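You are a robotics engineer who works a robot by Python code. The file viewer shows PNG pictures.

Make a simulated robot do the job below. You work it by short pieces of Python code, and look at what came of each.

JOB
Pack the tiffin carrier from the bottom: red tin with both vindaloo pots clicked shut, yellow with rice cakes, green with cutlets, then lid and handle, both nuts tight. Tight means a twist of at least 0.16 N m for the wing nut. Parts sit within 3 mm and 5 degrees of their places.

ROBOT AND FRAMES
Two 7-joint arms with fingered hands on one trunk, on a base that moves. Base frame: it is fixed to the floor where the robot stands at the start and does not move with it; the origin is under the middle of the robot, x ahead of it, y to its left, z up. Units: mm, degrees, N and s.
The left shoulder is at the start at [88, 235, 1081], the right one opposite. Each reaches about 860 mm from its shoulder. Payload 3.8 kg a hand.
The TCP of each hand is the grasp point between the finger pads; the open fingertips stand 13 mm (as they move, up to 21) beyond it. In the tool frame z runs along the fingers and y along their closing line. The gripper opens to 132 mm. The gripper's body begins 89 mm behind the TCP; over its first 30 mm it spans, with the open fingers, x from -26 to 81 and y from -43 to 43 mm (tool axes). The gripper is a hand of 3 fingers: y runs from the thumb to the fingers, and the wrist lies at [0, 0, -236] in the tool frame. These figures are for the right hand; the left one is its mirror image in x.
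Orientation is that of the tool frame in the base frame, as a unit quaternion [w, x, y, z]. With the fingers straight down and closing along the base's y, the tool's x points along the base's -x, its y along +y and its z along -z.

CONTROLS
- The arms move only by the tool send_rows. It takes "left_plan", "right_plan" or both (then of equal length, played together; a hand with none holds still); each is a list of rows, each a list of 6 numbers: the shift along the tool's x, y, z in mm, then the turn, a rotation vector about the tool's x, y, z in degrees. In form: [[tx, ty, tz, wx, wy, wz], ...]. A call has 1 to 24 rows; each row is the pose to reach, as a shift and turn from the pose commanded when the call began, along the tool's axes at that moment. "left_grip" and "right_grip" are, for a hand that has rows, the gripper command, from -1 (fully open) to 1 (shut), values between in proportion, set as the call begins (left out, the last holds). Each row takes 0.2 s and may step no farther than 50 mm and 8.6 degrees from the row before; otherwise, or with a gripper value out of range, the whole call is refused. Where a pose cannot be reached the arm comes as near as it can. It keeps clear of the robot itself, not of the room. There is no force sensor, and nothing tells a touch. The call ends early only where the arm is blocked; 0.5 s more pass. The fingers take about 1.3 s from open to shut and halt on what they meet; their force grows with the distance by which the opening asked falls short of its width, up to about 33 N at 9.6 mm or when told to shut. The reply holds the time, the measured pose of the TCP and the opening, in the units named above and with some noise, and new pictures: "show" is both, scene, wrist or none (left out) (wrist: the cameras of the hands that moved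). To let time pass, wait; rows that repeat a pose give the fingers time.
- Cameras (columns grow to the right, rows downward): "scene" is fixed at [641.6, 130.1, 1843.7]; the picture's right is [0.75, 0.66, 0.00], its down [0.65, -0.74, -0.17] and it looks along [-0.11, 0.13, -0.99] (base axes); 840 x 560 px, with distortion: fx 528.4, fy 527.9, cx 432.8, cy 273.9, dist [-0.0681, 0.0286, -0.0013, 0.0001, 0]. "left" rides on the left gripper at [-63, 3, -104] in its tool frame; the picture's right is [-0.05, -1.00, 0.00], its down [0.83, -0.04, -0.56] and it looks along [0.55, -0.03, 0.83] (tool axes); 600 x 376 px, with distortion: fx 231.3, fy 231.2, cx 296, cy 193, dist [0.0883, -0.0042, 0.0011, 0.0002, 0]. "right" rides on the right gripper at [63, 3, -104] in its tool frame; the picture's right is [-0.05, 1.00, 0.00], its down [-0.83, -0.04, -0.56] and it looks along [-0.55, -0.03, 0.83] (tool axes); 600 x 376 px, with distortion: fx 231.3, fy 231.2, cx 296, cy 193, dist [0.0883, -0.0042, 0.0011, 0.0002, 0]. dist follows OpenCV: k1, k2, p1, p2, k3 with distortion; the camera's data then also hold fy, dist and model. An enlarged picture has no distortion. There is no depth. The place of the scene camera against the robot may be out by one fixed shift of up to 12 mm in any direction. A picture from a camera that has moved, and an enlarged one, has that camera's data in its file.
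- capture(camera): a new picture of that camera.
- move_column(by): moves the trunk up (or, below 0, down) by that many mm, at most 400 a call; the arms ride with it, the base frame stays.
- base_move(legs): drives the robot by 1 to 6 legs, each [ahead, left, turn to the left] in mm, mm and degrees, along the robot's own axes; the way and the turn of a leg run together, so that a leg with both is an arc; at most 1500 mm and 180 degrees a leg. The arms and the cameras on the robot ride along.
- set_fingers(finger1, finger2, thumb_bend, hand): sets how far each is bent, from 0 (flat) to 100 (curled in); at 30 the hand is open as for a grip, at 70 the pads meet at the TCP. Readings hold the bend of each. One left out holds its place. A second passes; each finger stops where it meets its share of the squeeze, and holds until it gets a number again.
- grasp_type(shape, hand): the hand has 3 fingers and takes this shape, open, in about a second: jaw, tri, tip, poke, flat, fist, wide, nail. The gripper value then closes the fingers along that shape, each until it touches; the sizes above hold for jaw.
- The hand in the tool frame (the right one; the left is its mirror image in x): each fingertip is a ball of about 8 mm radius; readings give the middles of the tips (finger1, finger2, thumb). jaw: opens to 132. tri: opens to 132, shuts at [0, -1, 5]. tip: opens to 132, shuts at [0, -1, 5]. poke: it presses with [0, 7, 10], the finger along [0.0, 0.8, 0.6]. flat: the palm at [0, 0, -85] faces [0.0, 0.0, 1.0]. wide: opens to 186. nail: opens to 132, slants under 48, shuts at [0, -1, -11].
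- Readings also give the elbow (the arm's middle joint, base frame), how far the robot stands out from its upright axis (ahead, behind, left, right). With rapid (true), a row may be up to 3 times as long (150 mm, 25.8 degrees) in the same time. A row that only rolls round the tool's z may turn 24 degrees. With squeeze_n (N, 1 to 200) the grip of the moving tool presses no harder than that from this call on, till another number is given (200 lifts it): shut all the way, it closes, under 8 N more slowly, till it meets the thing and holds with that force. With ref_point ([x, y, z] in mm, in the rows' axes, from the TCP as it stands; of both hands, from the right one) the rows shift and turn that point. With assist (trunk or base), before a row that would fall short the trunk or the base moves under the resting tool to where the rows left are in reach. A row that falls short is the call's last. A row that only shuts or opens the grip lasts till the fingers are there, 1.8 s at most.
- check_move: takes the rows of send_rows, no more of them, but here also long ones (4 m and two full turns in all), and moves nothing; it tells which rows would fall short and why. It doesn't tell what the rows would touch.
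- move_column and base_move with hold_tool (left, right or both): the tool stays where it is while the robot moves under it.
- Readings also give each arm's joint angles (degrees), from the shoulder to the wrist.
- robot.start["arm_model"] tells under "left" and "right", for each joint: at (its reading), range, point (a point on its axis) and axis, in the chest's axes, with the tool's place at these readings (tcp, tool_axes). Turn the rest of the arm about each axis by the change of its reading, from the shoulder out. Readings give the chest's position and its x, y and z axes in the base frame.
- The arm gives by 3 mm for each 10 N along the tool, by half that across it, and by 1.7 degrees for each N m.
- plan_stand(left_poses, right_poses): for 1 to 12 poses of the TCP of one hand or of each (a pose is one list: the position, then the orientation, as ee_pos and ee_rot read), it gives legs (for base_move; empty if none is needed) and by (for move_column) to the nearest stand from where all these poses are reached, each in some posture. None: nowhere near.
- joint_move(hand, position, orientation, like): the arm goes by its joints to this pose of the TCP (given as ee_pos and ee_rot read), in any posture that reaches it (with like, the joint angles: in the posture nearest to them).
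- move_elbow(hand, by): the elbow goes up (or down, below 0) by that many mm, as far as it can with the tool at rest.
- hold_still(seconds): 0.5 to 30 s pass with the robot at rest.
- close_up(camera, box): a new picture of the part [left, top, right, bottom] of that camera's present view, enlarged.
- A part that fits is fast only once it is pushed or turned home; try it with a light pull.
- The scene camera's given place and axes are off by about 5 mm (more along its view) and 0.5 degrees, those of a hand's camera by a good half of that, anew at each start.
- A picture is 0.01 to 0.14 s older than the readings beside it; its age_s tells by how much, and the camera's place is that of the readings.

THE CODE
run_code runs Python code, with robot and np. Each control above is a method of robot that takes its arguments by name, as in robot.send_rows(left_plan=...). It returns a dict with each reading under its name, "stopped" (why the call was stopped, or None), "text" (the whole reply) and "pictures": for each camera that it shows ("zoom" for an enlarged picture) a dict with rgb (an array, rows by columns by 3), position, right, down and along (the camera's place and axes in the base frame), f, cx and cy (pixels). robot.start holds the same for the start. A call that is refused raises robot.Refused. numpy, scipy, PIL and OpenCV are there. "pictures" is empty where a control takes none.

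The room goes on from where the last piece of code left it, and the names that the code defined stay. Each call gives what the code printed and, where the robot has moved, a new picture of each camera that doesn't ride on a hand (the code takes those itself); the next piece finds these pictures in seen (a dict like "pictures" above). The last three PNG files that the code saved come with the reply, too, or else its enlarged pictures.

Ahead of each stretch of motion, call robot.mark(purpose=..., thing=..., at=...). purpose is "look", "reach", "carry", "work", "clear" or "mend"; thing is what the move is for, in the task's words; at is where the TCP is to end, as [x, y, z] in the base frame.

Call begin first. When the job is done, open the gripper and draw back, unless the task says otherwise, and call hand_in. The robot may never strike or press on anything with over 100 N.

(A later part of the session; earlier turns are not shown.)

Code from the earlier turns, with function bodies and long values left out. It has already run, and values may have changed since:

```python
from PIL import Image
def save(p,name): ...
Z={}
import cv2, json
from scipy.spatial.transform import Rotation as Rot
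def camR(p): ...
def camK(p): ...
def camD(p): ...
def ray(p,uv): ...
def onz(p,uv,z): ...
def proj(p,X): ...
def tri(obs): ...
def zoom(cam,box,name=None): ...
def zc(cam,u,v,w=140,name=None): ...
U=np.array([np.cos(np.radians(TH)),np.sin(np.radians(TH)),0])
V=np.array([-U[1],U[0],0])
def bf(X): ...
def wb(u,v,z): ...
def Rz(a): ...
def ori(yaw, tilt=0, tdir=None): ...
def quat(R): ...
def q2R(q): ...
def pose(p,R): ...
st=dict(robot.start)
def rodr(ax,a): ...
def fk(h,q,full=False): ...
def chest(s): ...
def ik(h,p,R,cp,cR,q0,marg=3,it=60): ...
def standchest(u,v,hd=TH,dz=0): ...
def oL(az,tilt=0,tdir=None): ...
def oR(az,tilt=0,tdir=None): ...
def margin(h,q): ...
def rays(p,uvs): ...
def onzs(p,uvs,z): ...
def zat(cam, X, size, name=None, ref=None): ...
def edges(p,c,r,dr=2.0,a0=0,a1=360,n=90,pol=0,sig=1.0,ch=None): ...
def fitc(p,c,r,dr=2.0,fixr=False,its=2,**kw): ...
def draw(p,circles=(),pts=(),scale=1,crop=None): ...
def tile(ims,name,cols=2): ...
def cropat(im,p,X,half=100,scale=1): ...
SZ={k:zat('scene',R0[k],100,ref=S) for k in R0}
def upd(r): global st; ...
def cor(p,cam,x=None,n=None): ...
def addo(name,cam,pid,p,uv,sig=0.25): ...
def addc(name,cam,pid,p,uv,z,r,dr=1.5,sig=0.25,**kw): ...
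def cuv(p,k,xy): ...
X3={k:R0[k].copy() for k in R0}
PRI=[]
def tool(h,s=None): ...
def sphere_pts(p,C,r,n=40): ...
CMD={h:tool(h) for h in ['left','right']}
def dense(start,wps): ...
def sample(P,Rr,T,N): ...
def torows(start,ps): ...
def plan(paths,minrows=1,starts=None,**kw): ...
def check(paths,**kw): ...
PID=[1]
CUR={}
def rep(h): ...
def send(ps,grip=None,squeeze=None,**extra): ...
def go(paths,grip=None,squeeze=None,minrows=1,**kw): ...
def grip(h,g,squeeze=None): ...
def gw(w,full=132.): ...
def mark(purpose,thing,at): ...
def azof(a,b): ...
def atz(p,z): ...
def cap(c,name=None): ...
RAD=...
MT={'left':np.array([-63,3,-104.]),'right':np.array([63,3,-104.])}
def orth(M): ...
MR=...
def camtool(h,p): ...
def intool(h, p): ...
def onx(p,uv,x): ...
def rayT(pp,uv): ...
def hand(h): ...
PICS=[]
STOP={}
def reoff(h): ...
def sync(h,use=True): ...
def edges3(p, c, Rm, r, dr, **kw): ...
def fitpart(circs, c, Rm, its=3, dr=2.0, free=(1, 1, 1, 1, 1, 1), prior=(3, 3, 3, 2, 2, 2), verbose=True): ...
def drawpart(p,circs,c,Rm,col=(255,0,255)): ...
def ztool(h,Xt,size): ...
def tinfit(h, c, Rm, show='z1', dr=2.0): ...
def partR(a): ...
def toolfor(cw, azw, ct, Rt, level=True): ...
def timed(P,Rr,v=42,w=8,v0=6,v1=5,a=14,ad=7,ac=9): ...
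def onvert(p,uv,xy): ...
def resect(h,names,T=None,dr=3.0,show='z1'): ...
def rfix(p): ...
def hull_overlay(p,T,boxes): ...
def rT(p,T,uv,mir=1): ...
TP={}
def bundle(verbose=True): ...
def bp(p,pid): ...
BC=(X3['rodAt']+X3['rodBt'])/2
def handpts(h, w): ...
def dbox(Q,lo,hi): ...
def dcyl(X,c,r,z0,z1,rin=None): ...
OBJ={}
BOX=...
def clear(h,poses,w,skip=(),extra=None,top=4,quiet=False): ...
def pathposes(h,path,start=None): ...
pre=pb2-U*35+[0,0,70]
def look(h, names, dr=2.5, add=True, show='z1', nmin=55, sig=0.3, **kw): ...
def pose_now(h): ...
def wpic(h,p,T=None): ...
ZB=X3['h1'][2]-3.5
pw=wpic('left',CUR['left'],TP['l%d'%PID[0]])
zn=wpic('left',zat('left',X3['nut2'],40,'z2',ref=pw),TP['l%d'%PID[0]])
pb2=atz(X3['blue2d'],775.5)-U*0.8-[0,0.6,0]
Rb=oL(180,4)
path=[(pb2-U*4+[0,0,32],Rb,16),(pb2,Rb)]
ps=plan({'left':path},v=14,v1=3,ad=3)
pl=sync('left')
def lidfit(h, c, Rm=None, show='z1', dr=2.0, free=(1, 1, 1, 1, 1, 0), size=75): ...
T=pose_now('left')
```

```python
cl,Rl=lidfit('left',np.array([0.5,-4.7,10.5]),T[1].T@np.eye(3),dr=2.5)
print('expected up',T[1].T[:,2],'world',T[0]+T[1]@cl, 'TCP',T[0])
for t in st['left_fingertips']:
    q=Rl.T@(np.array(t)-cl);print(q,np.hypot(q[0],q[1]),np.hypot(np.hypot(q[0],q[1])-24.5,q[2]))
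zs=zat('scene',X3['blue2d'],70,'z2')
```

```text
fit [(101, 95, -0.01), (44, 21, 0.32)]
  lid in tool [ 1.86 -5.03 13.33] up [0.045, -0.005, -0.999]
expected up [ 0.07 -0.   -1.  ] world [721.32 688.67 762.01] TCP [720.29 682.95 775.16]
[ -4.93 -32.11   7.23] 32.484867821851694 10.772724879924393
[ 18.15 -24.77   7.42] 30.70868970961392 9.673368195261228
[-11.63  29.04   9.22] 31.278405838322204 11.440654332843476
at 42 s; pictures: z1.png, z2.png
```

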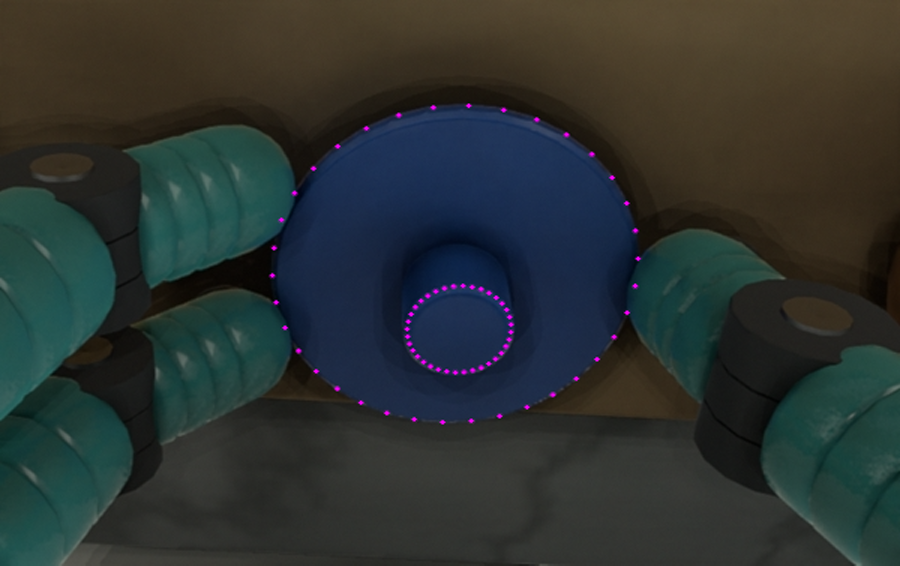

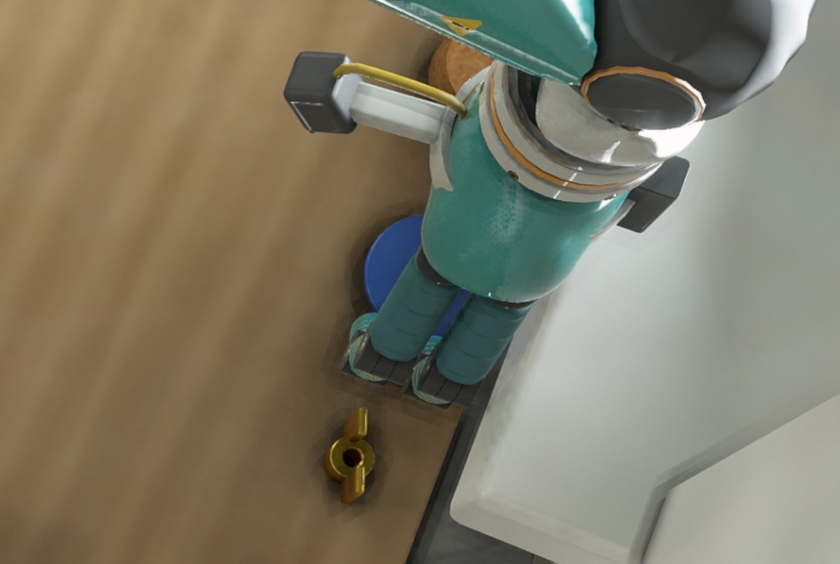

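```python
zt=ztool('left',np.array([0,-5,8.]),60)
im=cv2.resize(zt['rgb'],None,fx=2.5,fy=2.5,interpolation=cv2.INTER_CUBIC)
for t in st['left_fingertips']:
    print(t,proj(zt,np.array(t))*2.5)
    for q in (proj(zt,sphere_pts(zt,np.array(t),8))+.5)*2.5-.5: cv2.circle(im,(int(round(q[0])),int(round(q[1]))),2,(255,255,0),-1)
tile([np.clip(im.astype(float)*1.6,0,255).astype(np.uint8)],'z1',1)
```

```text
[-12.7, 23.8, 5.3] [[286.25 272.95]]
[11.5, 24.2, 6.2] [[293.6  613.73]]
[0.5, -36.3, 4.2] [[1263.21  531.95]]
at 42 s; pictures: z1.png
```

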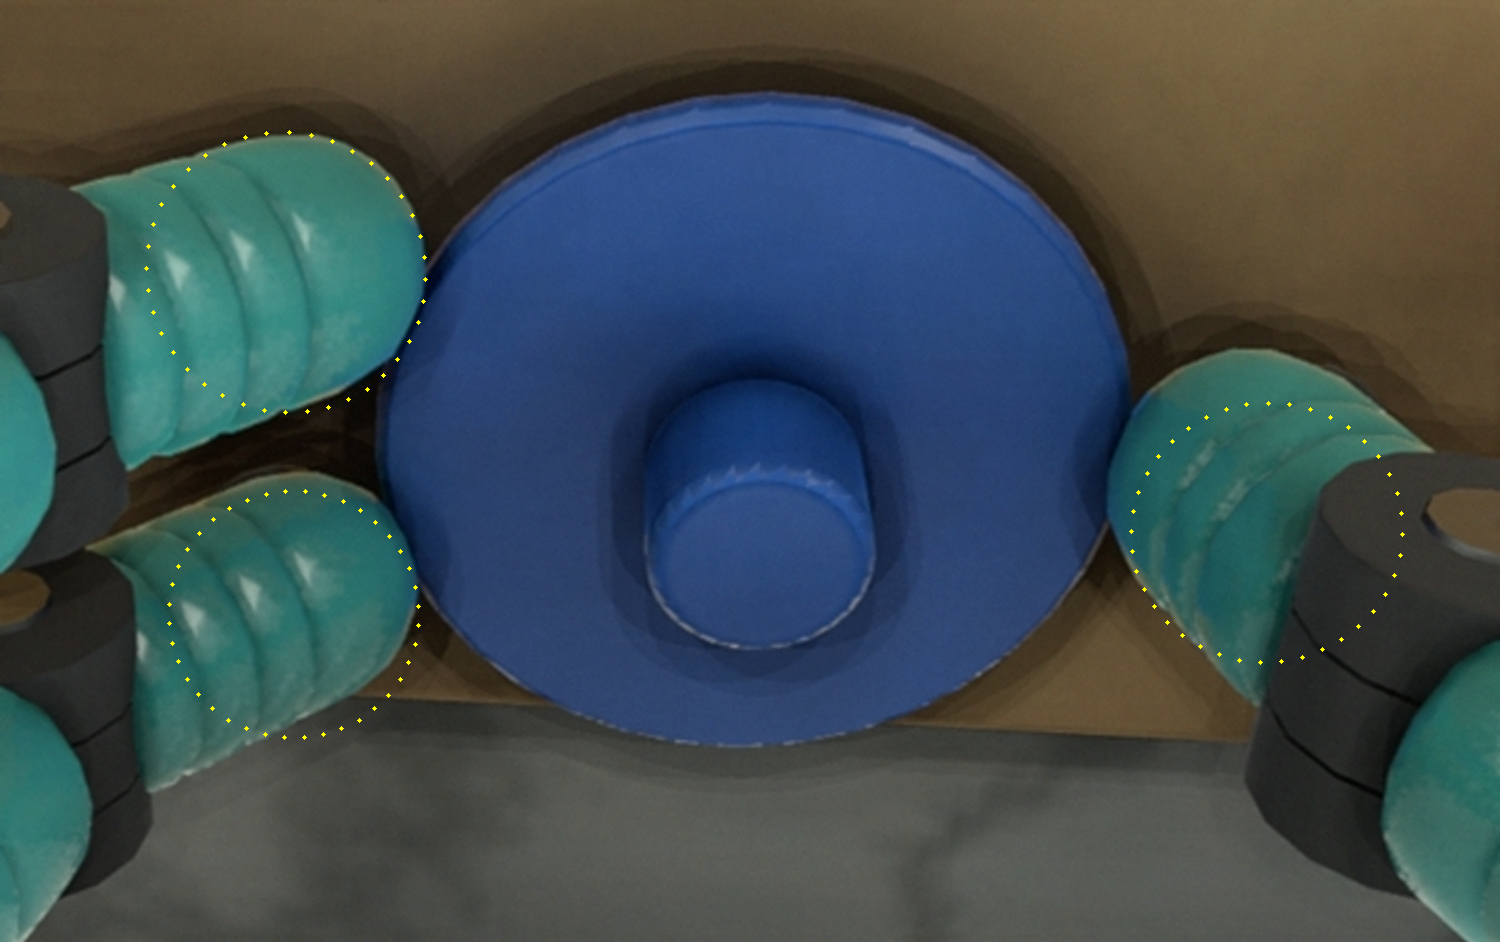

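```python
PRI.append(lambda X:[(X['blue2d'][2]-766.0)/0.3])
old={k:v.copy() for k,v in X3.items()};bundle(0);ZB=X3['h1'][2]-3.5;BC=(X3['rodAt']+X3['rodBt'])/2;print(ZB,BC,X3['blue2d'])
T=pose_now('left');cl,Rl=lidfit('left',np.array([1.5,-5,10.]),T[1].T@np.eye(3),dr=2.5,show=None)
lw=CMD['left'][0]+CMD['left'][1]@cl;print(lw)
pb2=lw-U*0.3+[0,0,14.3]+Rb[:,1]*(-0.5)
mark('mend','pot lid',pb2)
p0=CMD['left'][0];send({'left':[CMD['left'],((p0+pb2)/2+[0,0,1.5],Rb),(pb2,Rb)]},grip={'left':gw(52,186)});hand('left');pl=sync('left')
cl,Rl=lidfit('left',np.array([1.,0.5,14.3]),Rl,dr=2.5,show='z2')
r=grip('left',1,squeeze=7);hand('left');pl=sync('left',False)
cl,Rl=lidfit('left',cl,Rl,dr=2.5)
```

```text
scene [-0.12 -0.25  0.08  4.48 -6.48  0.72] [0.1  0.11 0.07 2.2  2.03 1.53]
left [-0.03 -0.16 -0.43 -3.99  3.14 -3.92] [0.13 0.11 0.09 0.63 0.82 0.87]
right [ 0.11 -0.12  0.41 -1.1   0.26 -0.4 ] [0.08 0.08 0.08 0.7  0.81 1.  ]
off [[1.4, -0.2, 0.9], [-1.2, -0.9, -0.6]] used {'left': array([ 1.22, -0.39,  1.05]), 'right': array([-1.  , -1.2 , -0.52])}
rms 0.11 []
757.4299284457402 [675.93 190.84 940.81] [721.11 683.3  765.94]
  fit [(102, 95, -0.01), (38, 22, 0.26)]
  lid in tool [ 1.95 -5.05 10.94] up [0.041, -0.007, -0.999]
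[721.5  688.38 764.66]
left at [410.8 681.2 778.6] err [ 0.05  0.14 -0.36] [ 0.28 -0.02  0.17] w 51.8 q [100.9, 55.9, -78.5, 28.3, -81.7, 77.8, 86.4]
left clock 43.8 w 51.8 bend [55.0, 54.0, 54.0] [[-11.9, 33.0, 4.8], [12.3, 34.3, 6.1], [0.1, -34.6, 4.2]]
left cam [0.37 0.19 0.05] read [ 0.05  0.14 -0.36] rot [ 0.26 -0.03  0.06]
  fit [(120, 115, -0.01), (43, 22, 0.28)]
  lid in tool [-1.43  0.61 14.81] up [0.043, -0.006, -0.999]
left at [410.3 682.9 779.6] err [-0.97  1.63  0.66] [ 0.35 -0.11  0.04] w 27.4 q [100.9, 56.1, -78.6, 28.6, -81.8, 77.8, 86.6]
left clock 45.1 w 27.4 bend [59.0, 61.0, 63.0] [[-11.8, 26.7, 5.0], [11.7, 22.6, 6.1], [-0.2, -22.0, 4.8]]
left cam [0.23 0.51 3.03] read [-0.97  1.63  0.66] rot [ 0.32 -0.08  0.05]
  fit [(89, 72, -0.02), (41, 31, 0.07)]
  lid in tool [-1.44 -0.61 13.95] up [0.076, -0.013, -0.997]
at 45 s; pictures: scene, z2.png, z1.png
```

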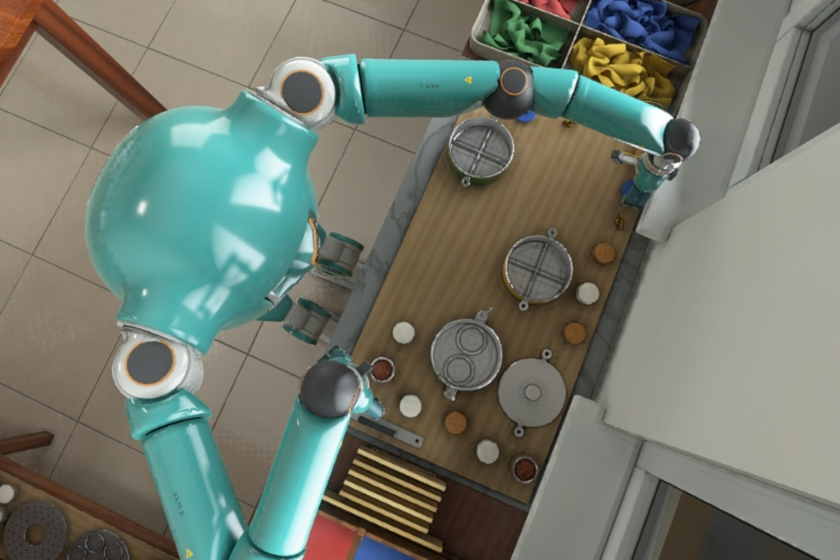

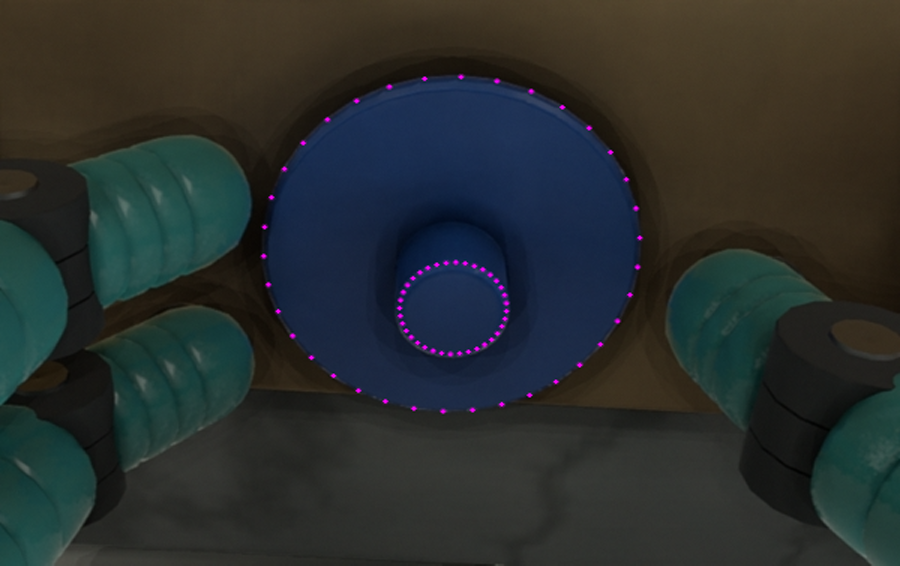

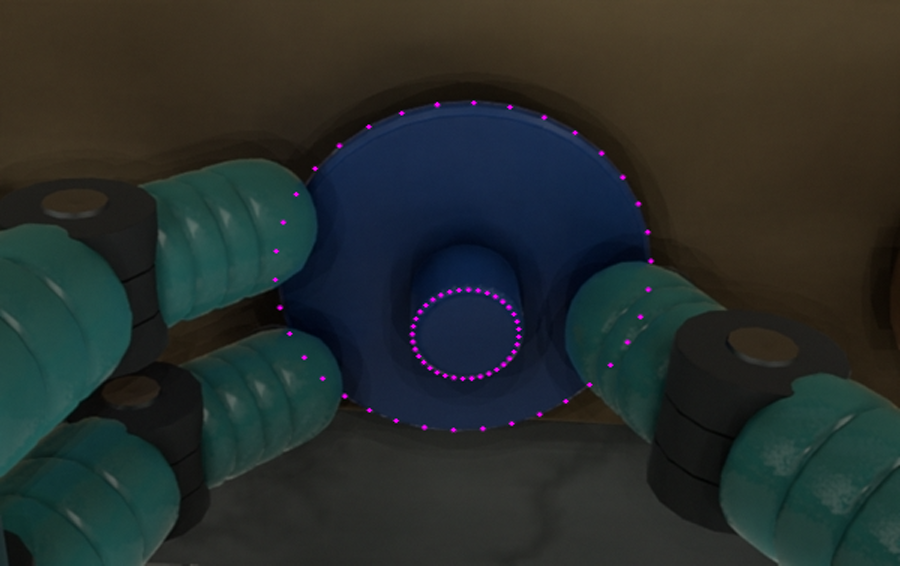

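```python
p1=CMD['left'][0]+[0,0,2.2]
send({'left':[(p1,Rb)]*4},grip={'left':1});hand('left');pl=sync('left',False)
cl,Rl=lidfit('left',cl+[0,0,2],Rl,dr=2.5)
```

```text
left at [410.  682.1 779.8] err [-0.97  0.73 -1.34] [-0.14 -0.32  0.04] w 26.8 q [100.9, 56.3, -78.3, 28.8, -81.5, 77.9, 86.4]
left clock 46.1 w 26.8 bend [61.0, 61.0, 62.0] [[-12.1, 23.1, 4.7], [11.6, 21.4, 6.0], [0.2, -22.7, 4.1]]
left cam [0.84 0.4  1.7 ] read [-0.97  0.73 -1.34] rot [-0.1  -0.3   0.02]
  fit [(81, 76, -0.01), (42, 34, 0.04)]
  lid in tool [-1.5  -1.08 13.92] up [0.069, -0.006, -0.998]
at 46 s; pictures: scene, z1.png
```

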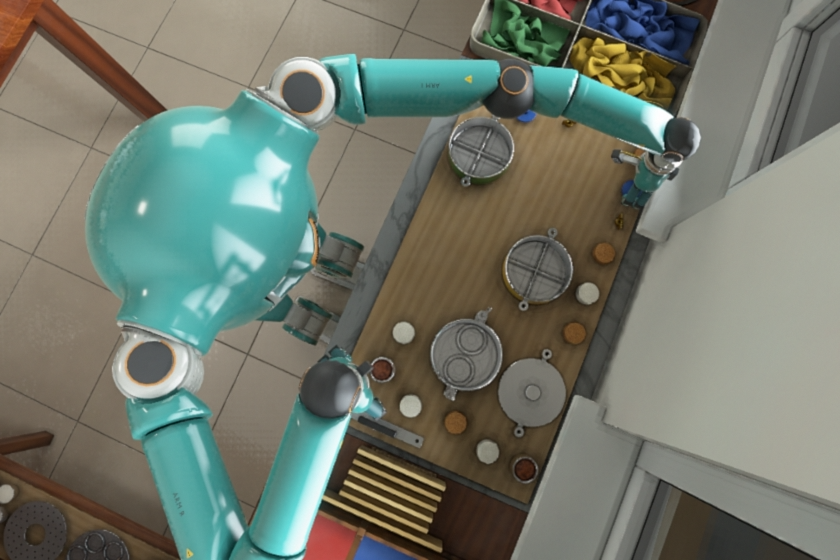

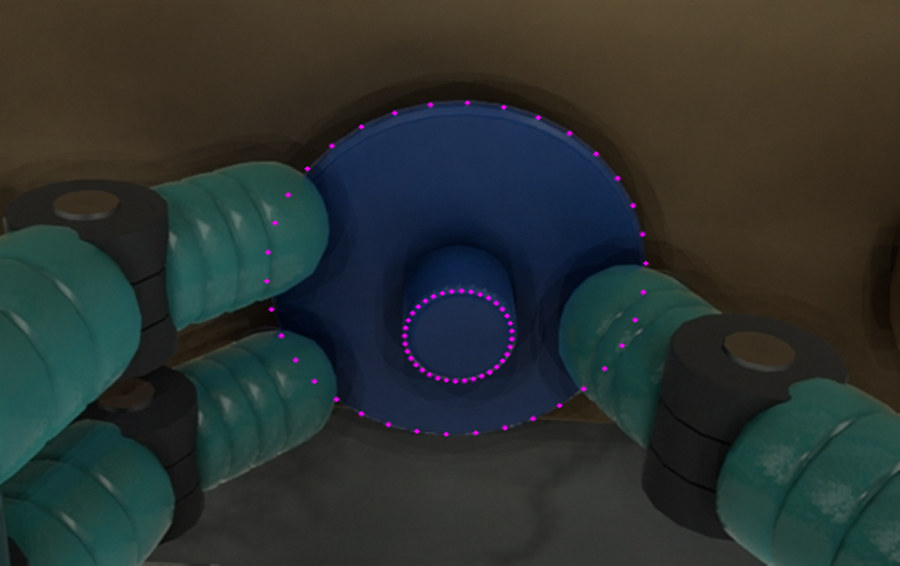

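```python
def camz(p):
    # camera place from the cutlet's top, for the stored full picture p
    q=wpic('left',p,CMD['left']);q['rgb']=p['rgb'];f=fitc(q,X3['cut4'],20.3,3,its=3,sig=0.6);return f['c']-X3['cut4'],f['r']
for h,i,p in PICS[-4:]: print(i,camz(p))
a=PICS[-2][2]['rgb'];b=PICS[-1][2]['rgb']
d=np.clip(128+3*(a.astype(float)-b.astype(float)),0,255).astype(np.uint8)
tile([cv2.resize(d[100:260,100:560],None,fx=3,fy=3,interpolation=cv2.INTER_CUBIC)],'z1',1)
zq=zat('right',CMD['left'][0],60);tile([cv2.resize(zq['rgb'],None,fx=2,fy=2,interpolation=cv2.INTER_CUBIC)],'z2',1)
```

```text
16 (array([-1.44, -1.11,  0.  ]), np.float64(20.555991279567944))
17 (array([-0.2 ,  0.33,  0.  ]), np.float64(20.400941215285304))
18 (array([ 0.21, -1.8 ,  0.  ]), np.float64(20.198584256751044))
19 (array([-0.43, -1.37,  0.  ]), np.float64(20.259628592716695))
at 46 s; pictures: z1.png, z2.png
```

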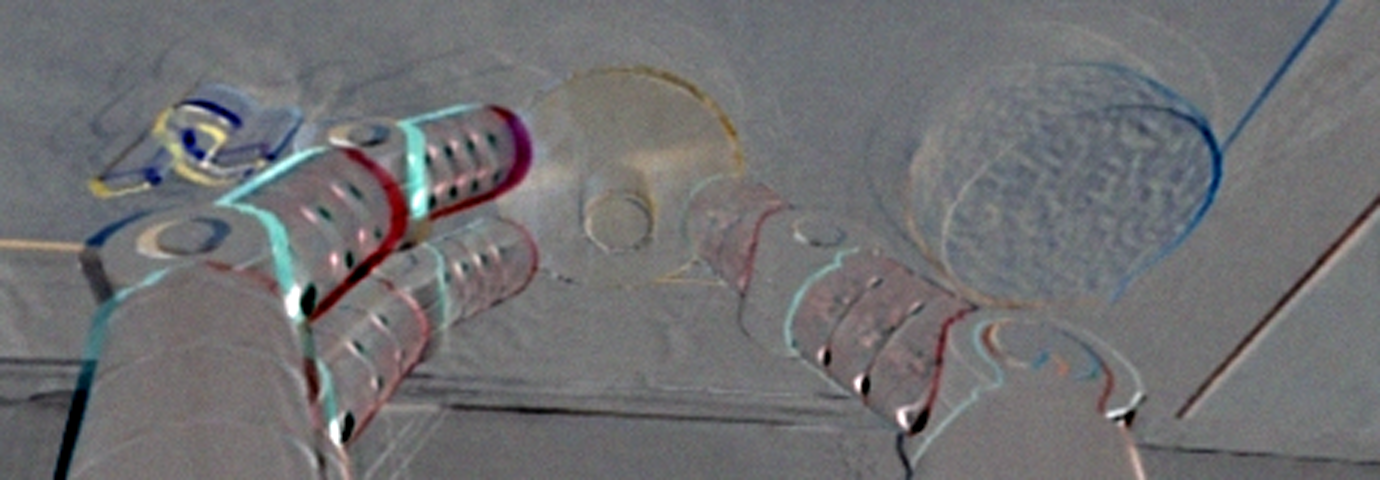

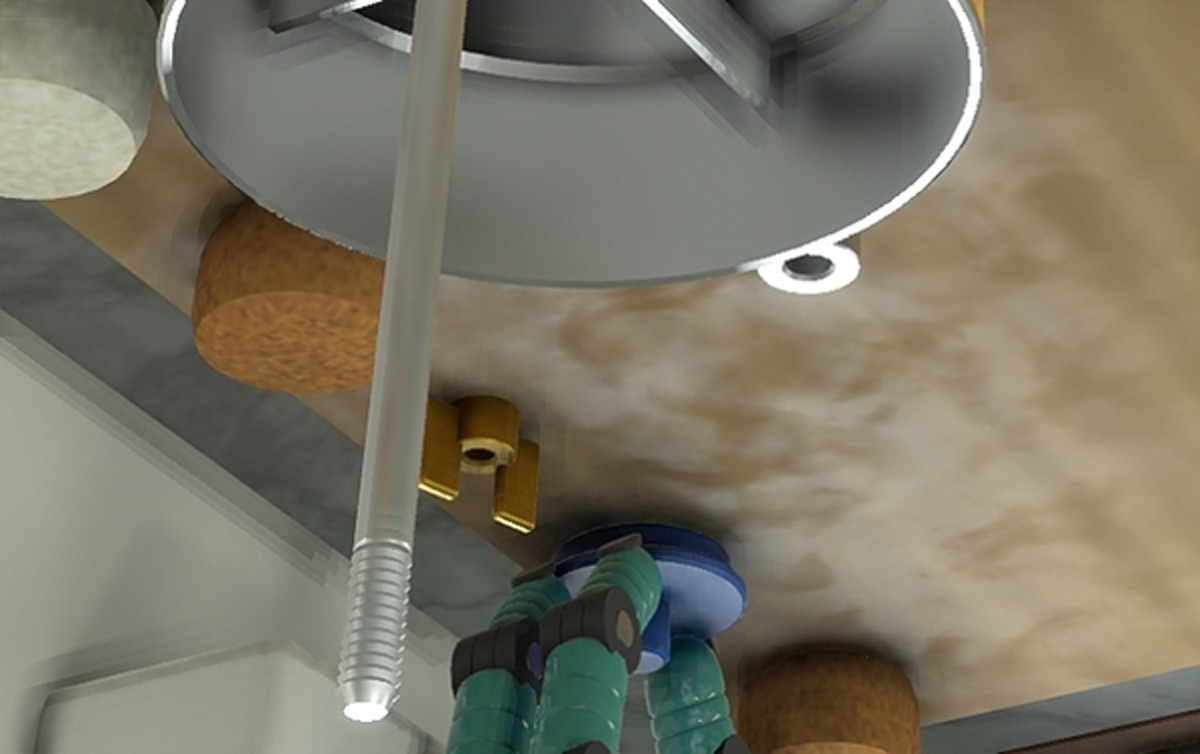

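```python
dz=ZB-754.64
for k in list(OBJ):
    c,rr,z0,z1,rin=OBJ[k];OBJ[k]=(c,rr,z0+dz,z1+dz,rin)
for k in list(BOX):
    lo,hi=BOX[k];BOX[k]=((lo[0],lo[1],lo[2]+dz),(hi[0],hi[1],hi[2]+dz))
for k in ['rice1','rice2','rice3']: X3[k]=X3[k]+[0,0,dz]
def Rzw(a,R): return Rz(a)@R
pm=wb(100,375,778.3);Rm_=Rzw(-55,Rb);p0=CMD['left'][0]
path=[(p0-U*12+[0,0,22],Rb,14),(wb(215,600,812),Rzw(-20,Rb),90),(atz(pm,808),Rm_,22),(pm,Rm_)]
clear('left',pathposes('left',path),27,extra=[[0,0,18,8],[18,0,18,7],[-18,0,18,7],[0,18,18,7],[0,-18,18,7]],top=6);check({'left':path})
```

```text
clear left [('board', -5.3), ('sillL', 2.4), ('nut2', 11.3), ('cut4', 12.1), ('yel', 36.4), ('yelE2', 43.8)]
18 rows; every row is in reach
left fingertips at the last pose, as now bent (base frame): [[500.0, 289.0, 773.0], [520.0, 276.0, 773.0], [537.0, 319.0, 774.0]]
at 46 s; pictures: scene
```

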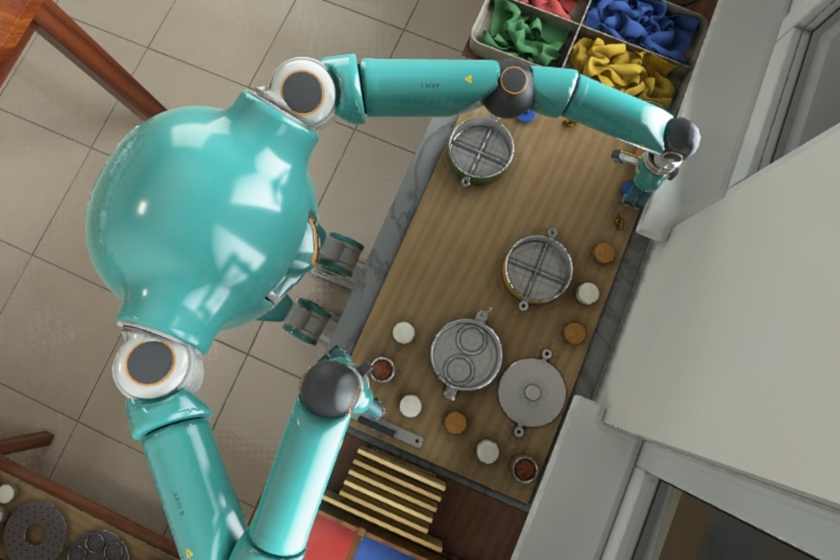

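```python
mark('carry','pot lid',pm)
go({'left':path},v=40,v1=3,ad=6);hand('left');pl=sync('left')
cl,Rl=lidfit('left',cl,Rl,dr=2.5)
T=pose_now('left');print(T[0]+T[1]@cl)
```

```text
left at [ 99.6 374.8 780.3] err [-0.32 -0.31  2.  ] [-0.25 -0.38 -0.01] w 26.8 q [99.9, 66.3, -81.0, 132.9, -102.2, 75.7, 127.8]
left clock 50.4 w 26.8 bend [61.0, 61.0, 62.0] [[-12.1, 23.1, 4.7], [11.6, 21.4, 6.0], [0.2, -22.7, 4.1]]
left cam [ 0.31 -1.45  3.48] read [-0.32 -0.31  2.  ] rot [-0.25 -0.37 -0.03]
  fit [(79, 73, -0.02), (46, 32, 0.1)]
  lid in tool [-1.22 -1.05 13.97] up [0.081, -0.01, -0.997]
[524.08 300.48 765.39]
at 50 s; pictures: scene, z1.png
```

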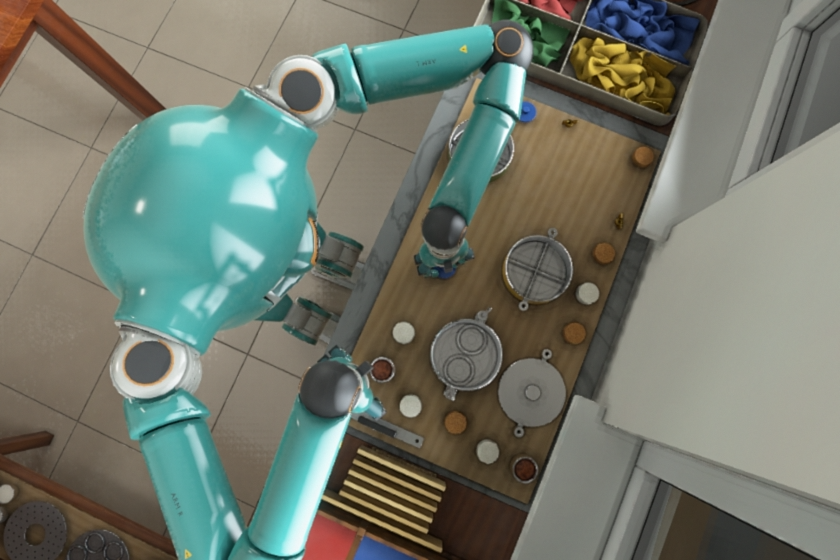

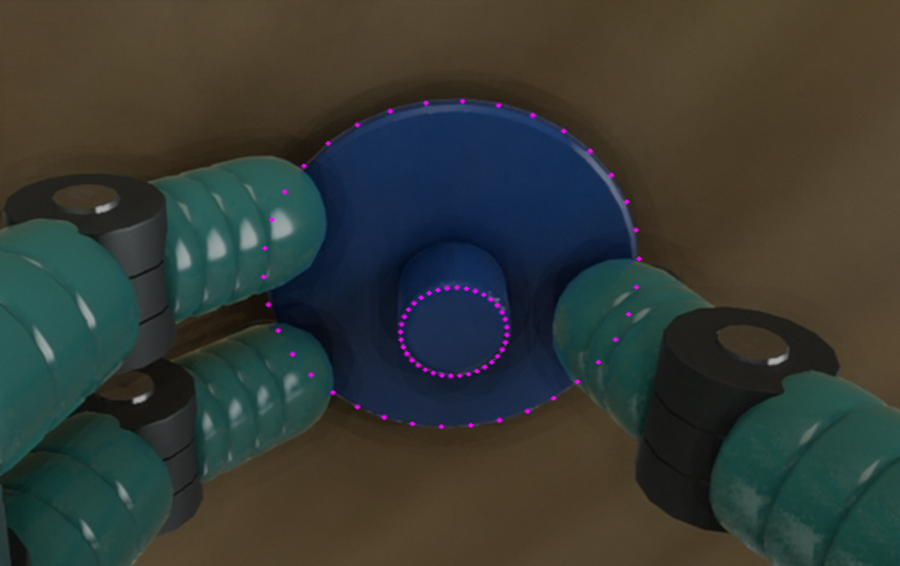

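```python
X3['blue3d']=atz(T[0]+T[1]@cl,766);RAD['blue3d']=(24.4,-1)
pL=atz(X3['blue1d'],815);pR=atz(X3['blue3d'],815);p0=CMD['left'][0]
pathL=[(atz(p0,835)+V*10,oL(125,2,-55),35),(wb(125,640,850),oL(125),70),(pL,oL(125))]
pathR=[(wb(80,250,900),oR(220),80),(pR,oR(195))]
clear('left',pathposes('left',pathL),40);clear('right',pathposes('right',pathR),50)
ps=plan({'left':pathL,'right':pathR});ps={h:[CMD[h]]+ps[h] for h in ps}
print([int(np.linalg.norm(a[0]-b[0])) for a,b in zip(ps['left'],ps['right'])])
check({'left':pathL,'right':pathR})
mark('reach','pot lids',pL)
send(ps,grip={'left':gw(42,186),'right':gw(19)});hand('left');hand('right');sync('left');sync('right')
o1=look('left',['blue1d'],show='z1');o2=look('scene',['blue3d'],show=None,add=False);o3=look('right',['blue3d'],dr=4,show='z2',add=False)
cap('right','right')
```

```text
clear left [('board', 7.3), ('gr', 15.0), ('grE2', 21.6), ('grE1', 39.2)]
  clear right [('board', 44.6), ('stack', 50.4), ('rodBt', 79.7), ('rice1', 79.7)]
[323, 313, 294, 277, 262, 255, 259, 269, 281, 295, 314, 336, 354, 368, 378, 385, 388]
16 rows; every row is in reach
left fingertips at the last pose, as now bent (base frame): [[406.0, 667.0, 810.0], [426.0, 654.0, 809.0], [443.0, 697.0, 811.0]]
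right fingertips at the last pose, as now bent (base frame): [[491.0, 329.0, 811.0], [511.0, 342.0, 811.0], [547.0, 265.0, 812.0]]
left at [129.1 763.1 814. ] err [-2.48 -0.53 -1.  ] [-0.11  0.04 -0.12] w 43.3 q [87.3, 114.3, -81.7, 105.7, -75.9, 66.2, 47.7]
right at [ 99.9 377.3 816.4] err [-1.38  1.62  1.4 ] [-0.03  0.11 -0.26] w 18.7 q [114.3, 16.9, -75.9, 92.7, 86.4, -89.0, -6.7]
left clock 55.2 w 43.3 bend [57.0, 57.0, 57.0] [[-12.4, 28.7, 5.1], [12.2, 29.8, 5.6], [-0.3, -30.0, 3.6]]
right clock 55.2 w 18.7 bend [65.0, 65.0, 65.0] [[11.9, 16.8, 5.2], [-12.0, 16.4, 5.0], [-0.6, -17.8, 3.8]]
left cam [-1.03  0.11  0.62] read [-2.48 -0.53 -1.  ] rot [-0.11  0.16 -0.11]
right cam [-0.87  0.76  0.9 ] read [-1.38  1.62  1.4 ] rot [-0.04  0.14 -0.25]
blue1d d [0.5  0.09] r 24.4 90
blue3d d [0.05 0.12] r 24.77 30
blue3d d [ 1.   -1.63] r 24.44 70
at 55 s; pictures: scene, z1.png, z2.png, right.png
```

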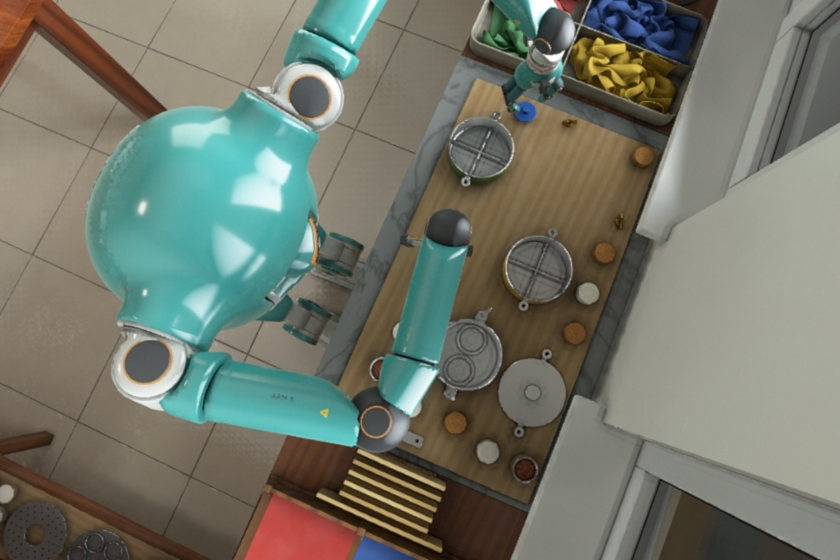

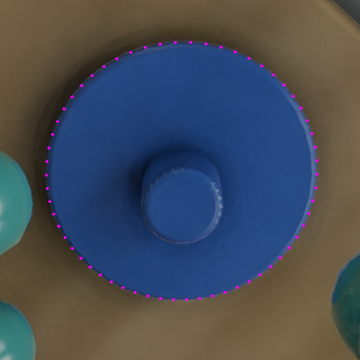

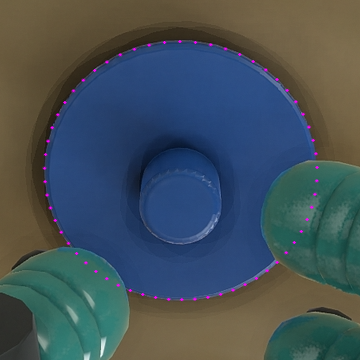

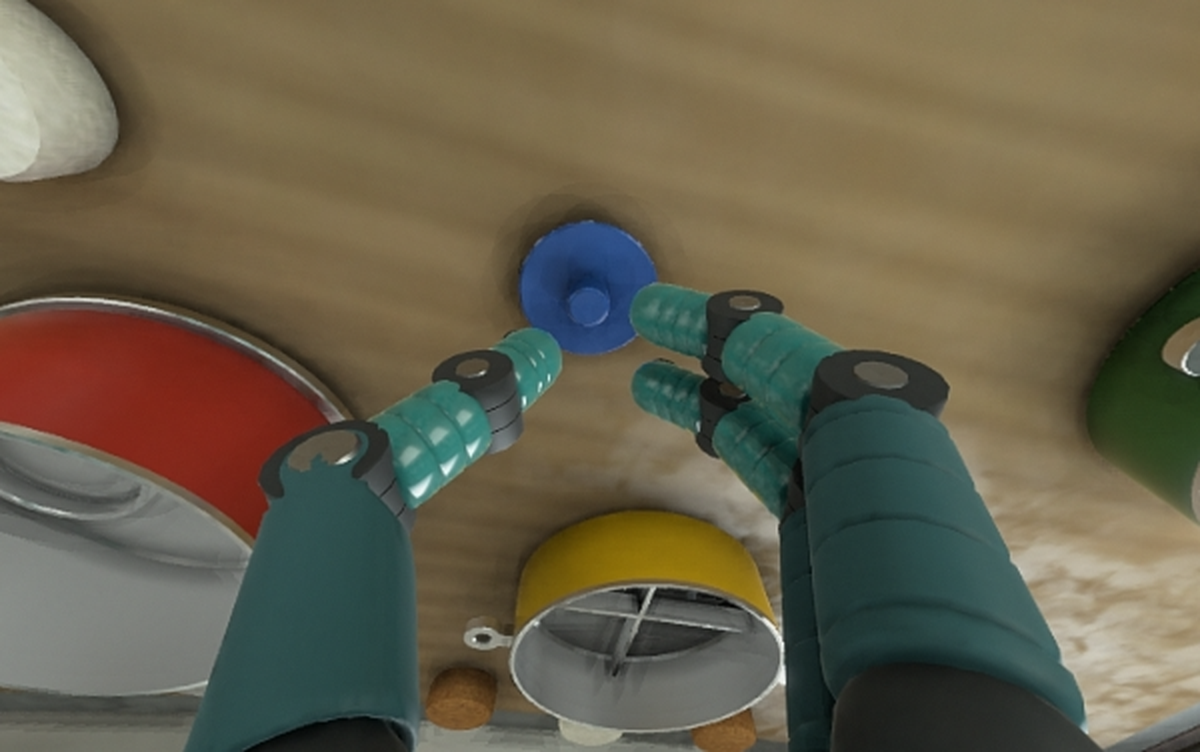

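```python
tg={}
for h,k in (('left','blue1d'),('right','blue3d')):
    T=pose_now(h);c,_=lidfit(h,T[1].T@((o1 if h=='left' else o3)[k]['c']-T[0]),T[1].T,free=(1,1,1,0,0,0),show=None)
    w=CMD[h][0]+T[1]@c;print(h,w)
    w2=CMD[h][0]+T[1]@(T[1].T@((o1 if h=='left' else o3)[k]['c']-T[0]));print(w2)
    w=(w+w2)/2;tg[h]=(w-CMD[h][1]@np.array([0,1.0,16.2]),CMD[h][1])
mark('reach','pot lids',tg['left'][0])
ps=plan({h:[tg[h]] for h in tg},v=10,v1=2.5,ad=2.5,minrows=6)
send(ps,grip={'left':gw(20,186)});hand('left');hand('right');sync('left');sync('right')
LID={}
for h in tg: LID[h]=lidfit(h,np.array([0,1,16.2]),show='z1' if h=='left' else 'z2',free=(1,1,1,0,0,0))
```

```text
fit [(120, 120, -0.0), (49, 43, 0.14)]
  lid in tool [ 1.2  -1.12 49.8 ] up [-0.001, 0.003, -1.0]
left [431.78 677.79 765.32]
[431.53 677.89 766.03]
  fit [(95, 94, -0.0), (46, 32, 0.24)]
  lid in tool [-0.36 -2.87 50.  ] up [0.003, 0.001, -1.0]
right [525.45 298.64 765.39]
[525.34 298.57 765.73]
left at [132.8 765.5 781.3] err [-1.57  1.95 -0.57] [-0.05  0.11 -0.09] w 23.3 q [84.3, 111.4, -83.4, 104.2, -77.4, 61.4, 48.0]
right at [103.1 371.6 782.8] err [ 1.54 -0.07  1.04] [-0.13  0.04  0.03] w 18.7 q [111.2, 16.8, -78.4, 92.6, 83.2, -86.7, -7.3]
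left clock 56.9 w 23.3 bend [64.0, 64.0, 63.0] [[-11.5, 18.0, 5.2], [12.3, 17.3, 4.9], [0.1, -19.2, 3.1]]
right clock 56.9 w 18.7 bend [65.0, 65.0, 65.0] [[11.9, 16.8, 5.2], [-12.0, 16.4, 5.0], [-0.6, -17.8, 3.8]]
left cam [-0.48  0.43  0.56] read [-1.57  1.95 -0.57] rot [-0.04  0.15 -0.05]
right cam [ 0.02 -1.43  0.81] read [ 1.54 -0.07  1.04] rot [-0.09 -0.   -0.02]
  fit [(72, 71, -0.01), (41, 36, 0.11)]
  lid in tool [ 0.83  1.9  16.44] up [0.0, 0.0, -1.0]
  fit [(75, 73, -0.01), (38, 19, 0.04)]
  lid in tool [ 0.06  2.75 16.34] up [0.0, 0.0, -1.0]
at 57 s; pictures: scene, z1.png, z2.png
```

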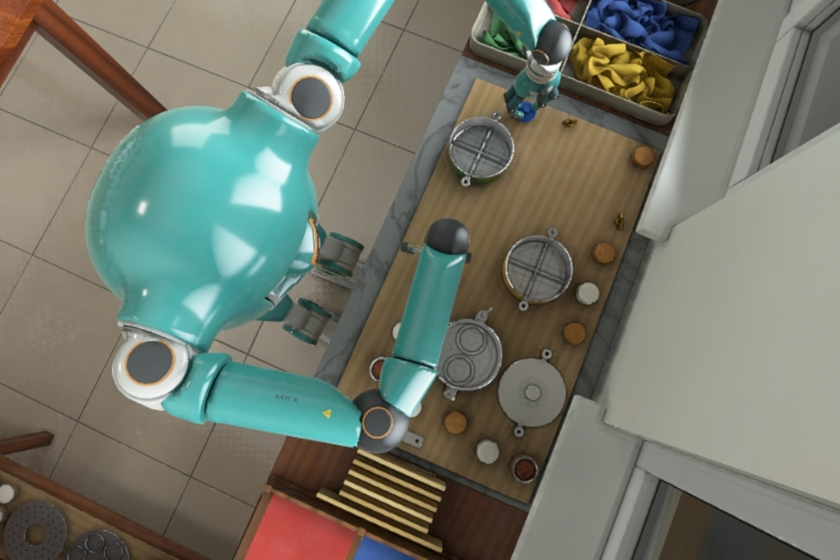

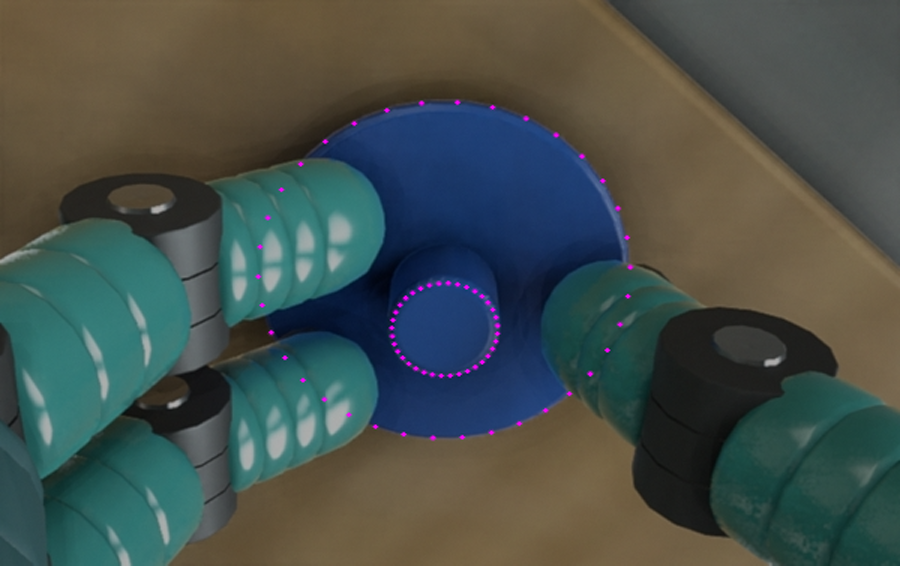

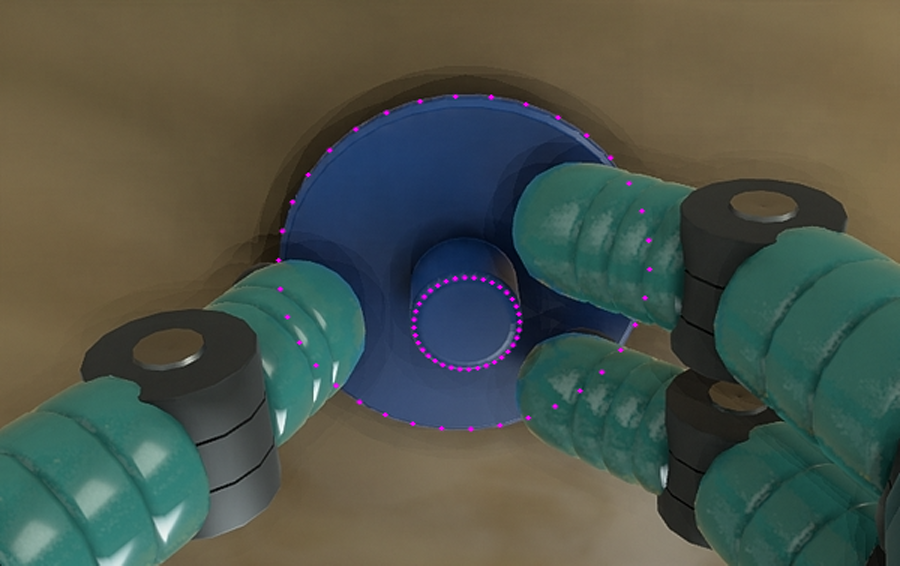

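```python
send({h:[CMD[h]] for h in tg},grip={'left':1,'right':1},squeeze=18);hand('left');hand('right');sync('left',False);sync('right',False)
for h in tg: LID[h]=lidfit(h,LID[h][0],show='z1' if h=='left' else 'z2')
```

```text
left at [132.8 765.5 781.8] err [-1.38  1.72 -0.02] [-0.04  0.07 -0.08] w 3.3 q [84.3, 111.4, -83.4, 104.2, -77.4, 61.5, 48.0]
right at [102.9 371.8 783.1] err [1.15 0.22 1.11] [-0.11  0.04  0.03] w 4.1 q [111.2, 16.8, -78.3, 92.7, 83.2, -86.7, -7.3]
left clock 58.0 w 3.3 bend [71.0, 69.0, 68.0] [[-11.3, 5.8, 5.0], [11.6, 9.2, 5.2], [0.5, -12.9, 4.2]]
right clock 58.0 w 4.1 bend [69.0, 69.0, 70.0] [[12.2, 10.3, 4.6], [-11.9, 10.6, 4.6], [0.5, -8.2, 2.5]]
left cam [-0.34  0.2   1.15] read [-1.38  1.72 -0.02] rot [-0.03  0.1  -0.04]
right cam [-0.28 -1.09  0.9 ] read [1.15 0.22 1.11] rot [-0.06 -0.   -0.01]
  fit [(66, 65, -0.0), (37, 26, -0.07)]
  lid in tool [ 0.78  0.69 16.99] up [-0.004, -0.015, -1.0]
  fit [(66, 66, -0.0), (43, 32, 0.03)]
  lid in tool [-0.13  3.78 16.72] up [0.027, 0.029, -0.999]
at 58 s; pictures: scene, z1.png, z2.png
```

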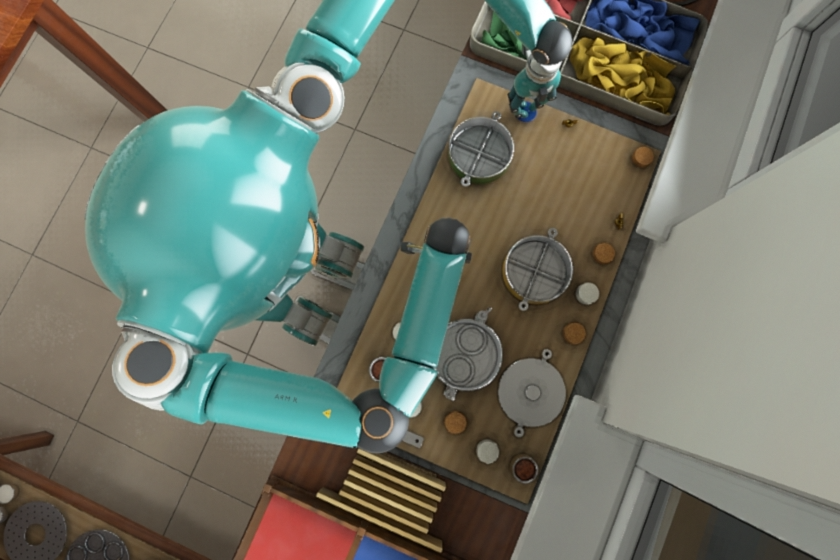

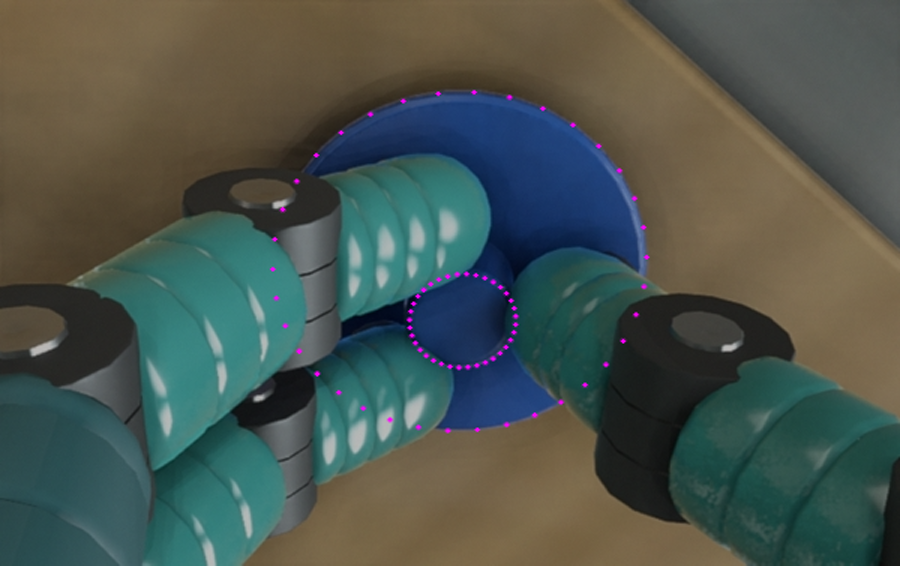

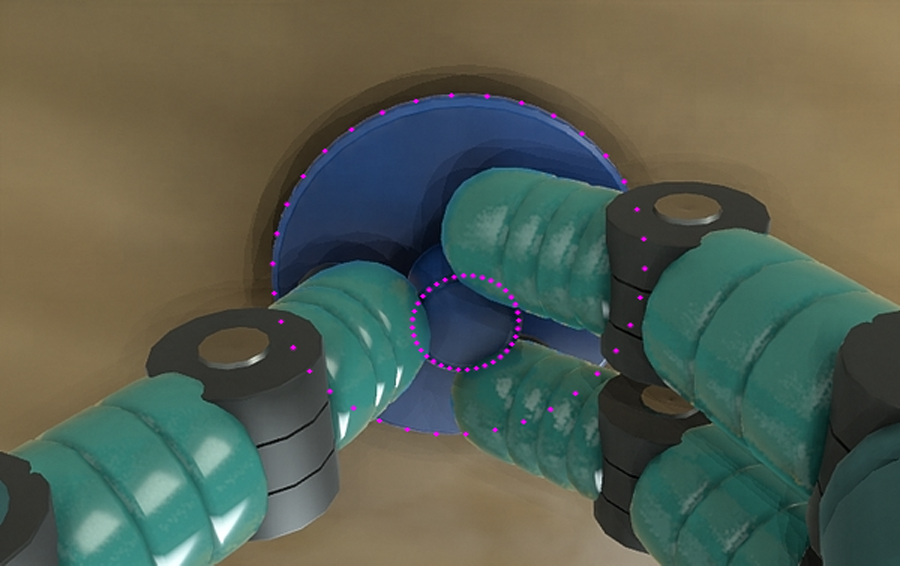

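```python
mark('carry','pot lids',atz(X3['pot2'],810))
go({h:[(CMD[h][0]+[0,0,16],CMD[h][1])] for h in tg},v=10);hand('left');hand('right');sync('left');sync('right')
for h in tg: LID[h]=lidfit(h,*LID[h],show='z1' if h=='left' else 'z2')
```

```text
left at [132.2 764.8 798.5] err [-1.68  0.92  0.68] [-0.04  0.07 -0.08] w 0.6 q [85.1, 112.8, -82.0, 104.9, -76.6, 63.6, 47.8]
right at [100.8 371.1 795.7] err [-0.65 -1.08 -2.29] [ 0.03 -0.04  0.03] w 3.9 q [112.3, 17.2, -77.1, 93.1, 84.4, -87.9, -7.1]
left clock 58.9 w 0.6 bend [73.0, 72.0, 72.0] [[-12.0, 0.2, 1.5], [11.6, 3.3, 3.6], [-0.4, -4.2, 1.6]]
right clock 58.9 w 3.9 bend [69.0, 69.0, 70.0] [[12.2, 10.3, 4.6], [-11.9, 9.6, 3.1], [-0.1, -6.8, 3.4]]
left cam [-0.72 -0.73 -0.68] read [-1.68  0.92  0.68] rot [-0.04  0.06 -0.03]
right cam [ 0.05 -1.2  -1.01] read [-0.65 -1.08 -2.29] rot [ 0.05  0.04 -0.03]
  fit [(73, 36, 0.0), (27, 20, 0.09)]
  lid in tool [ 0.12  1.02 16.31] up [0.036, 0.075, -0.997]
  fit [(64, 64, -0.01), (35, 23, 0.06)]
  lid in tool [-0.12  4.42 16.26] up [0.032, 0.024, -0.999]
at 59 s; pictures: scene, z1.png, z2.png
```

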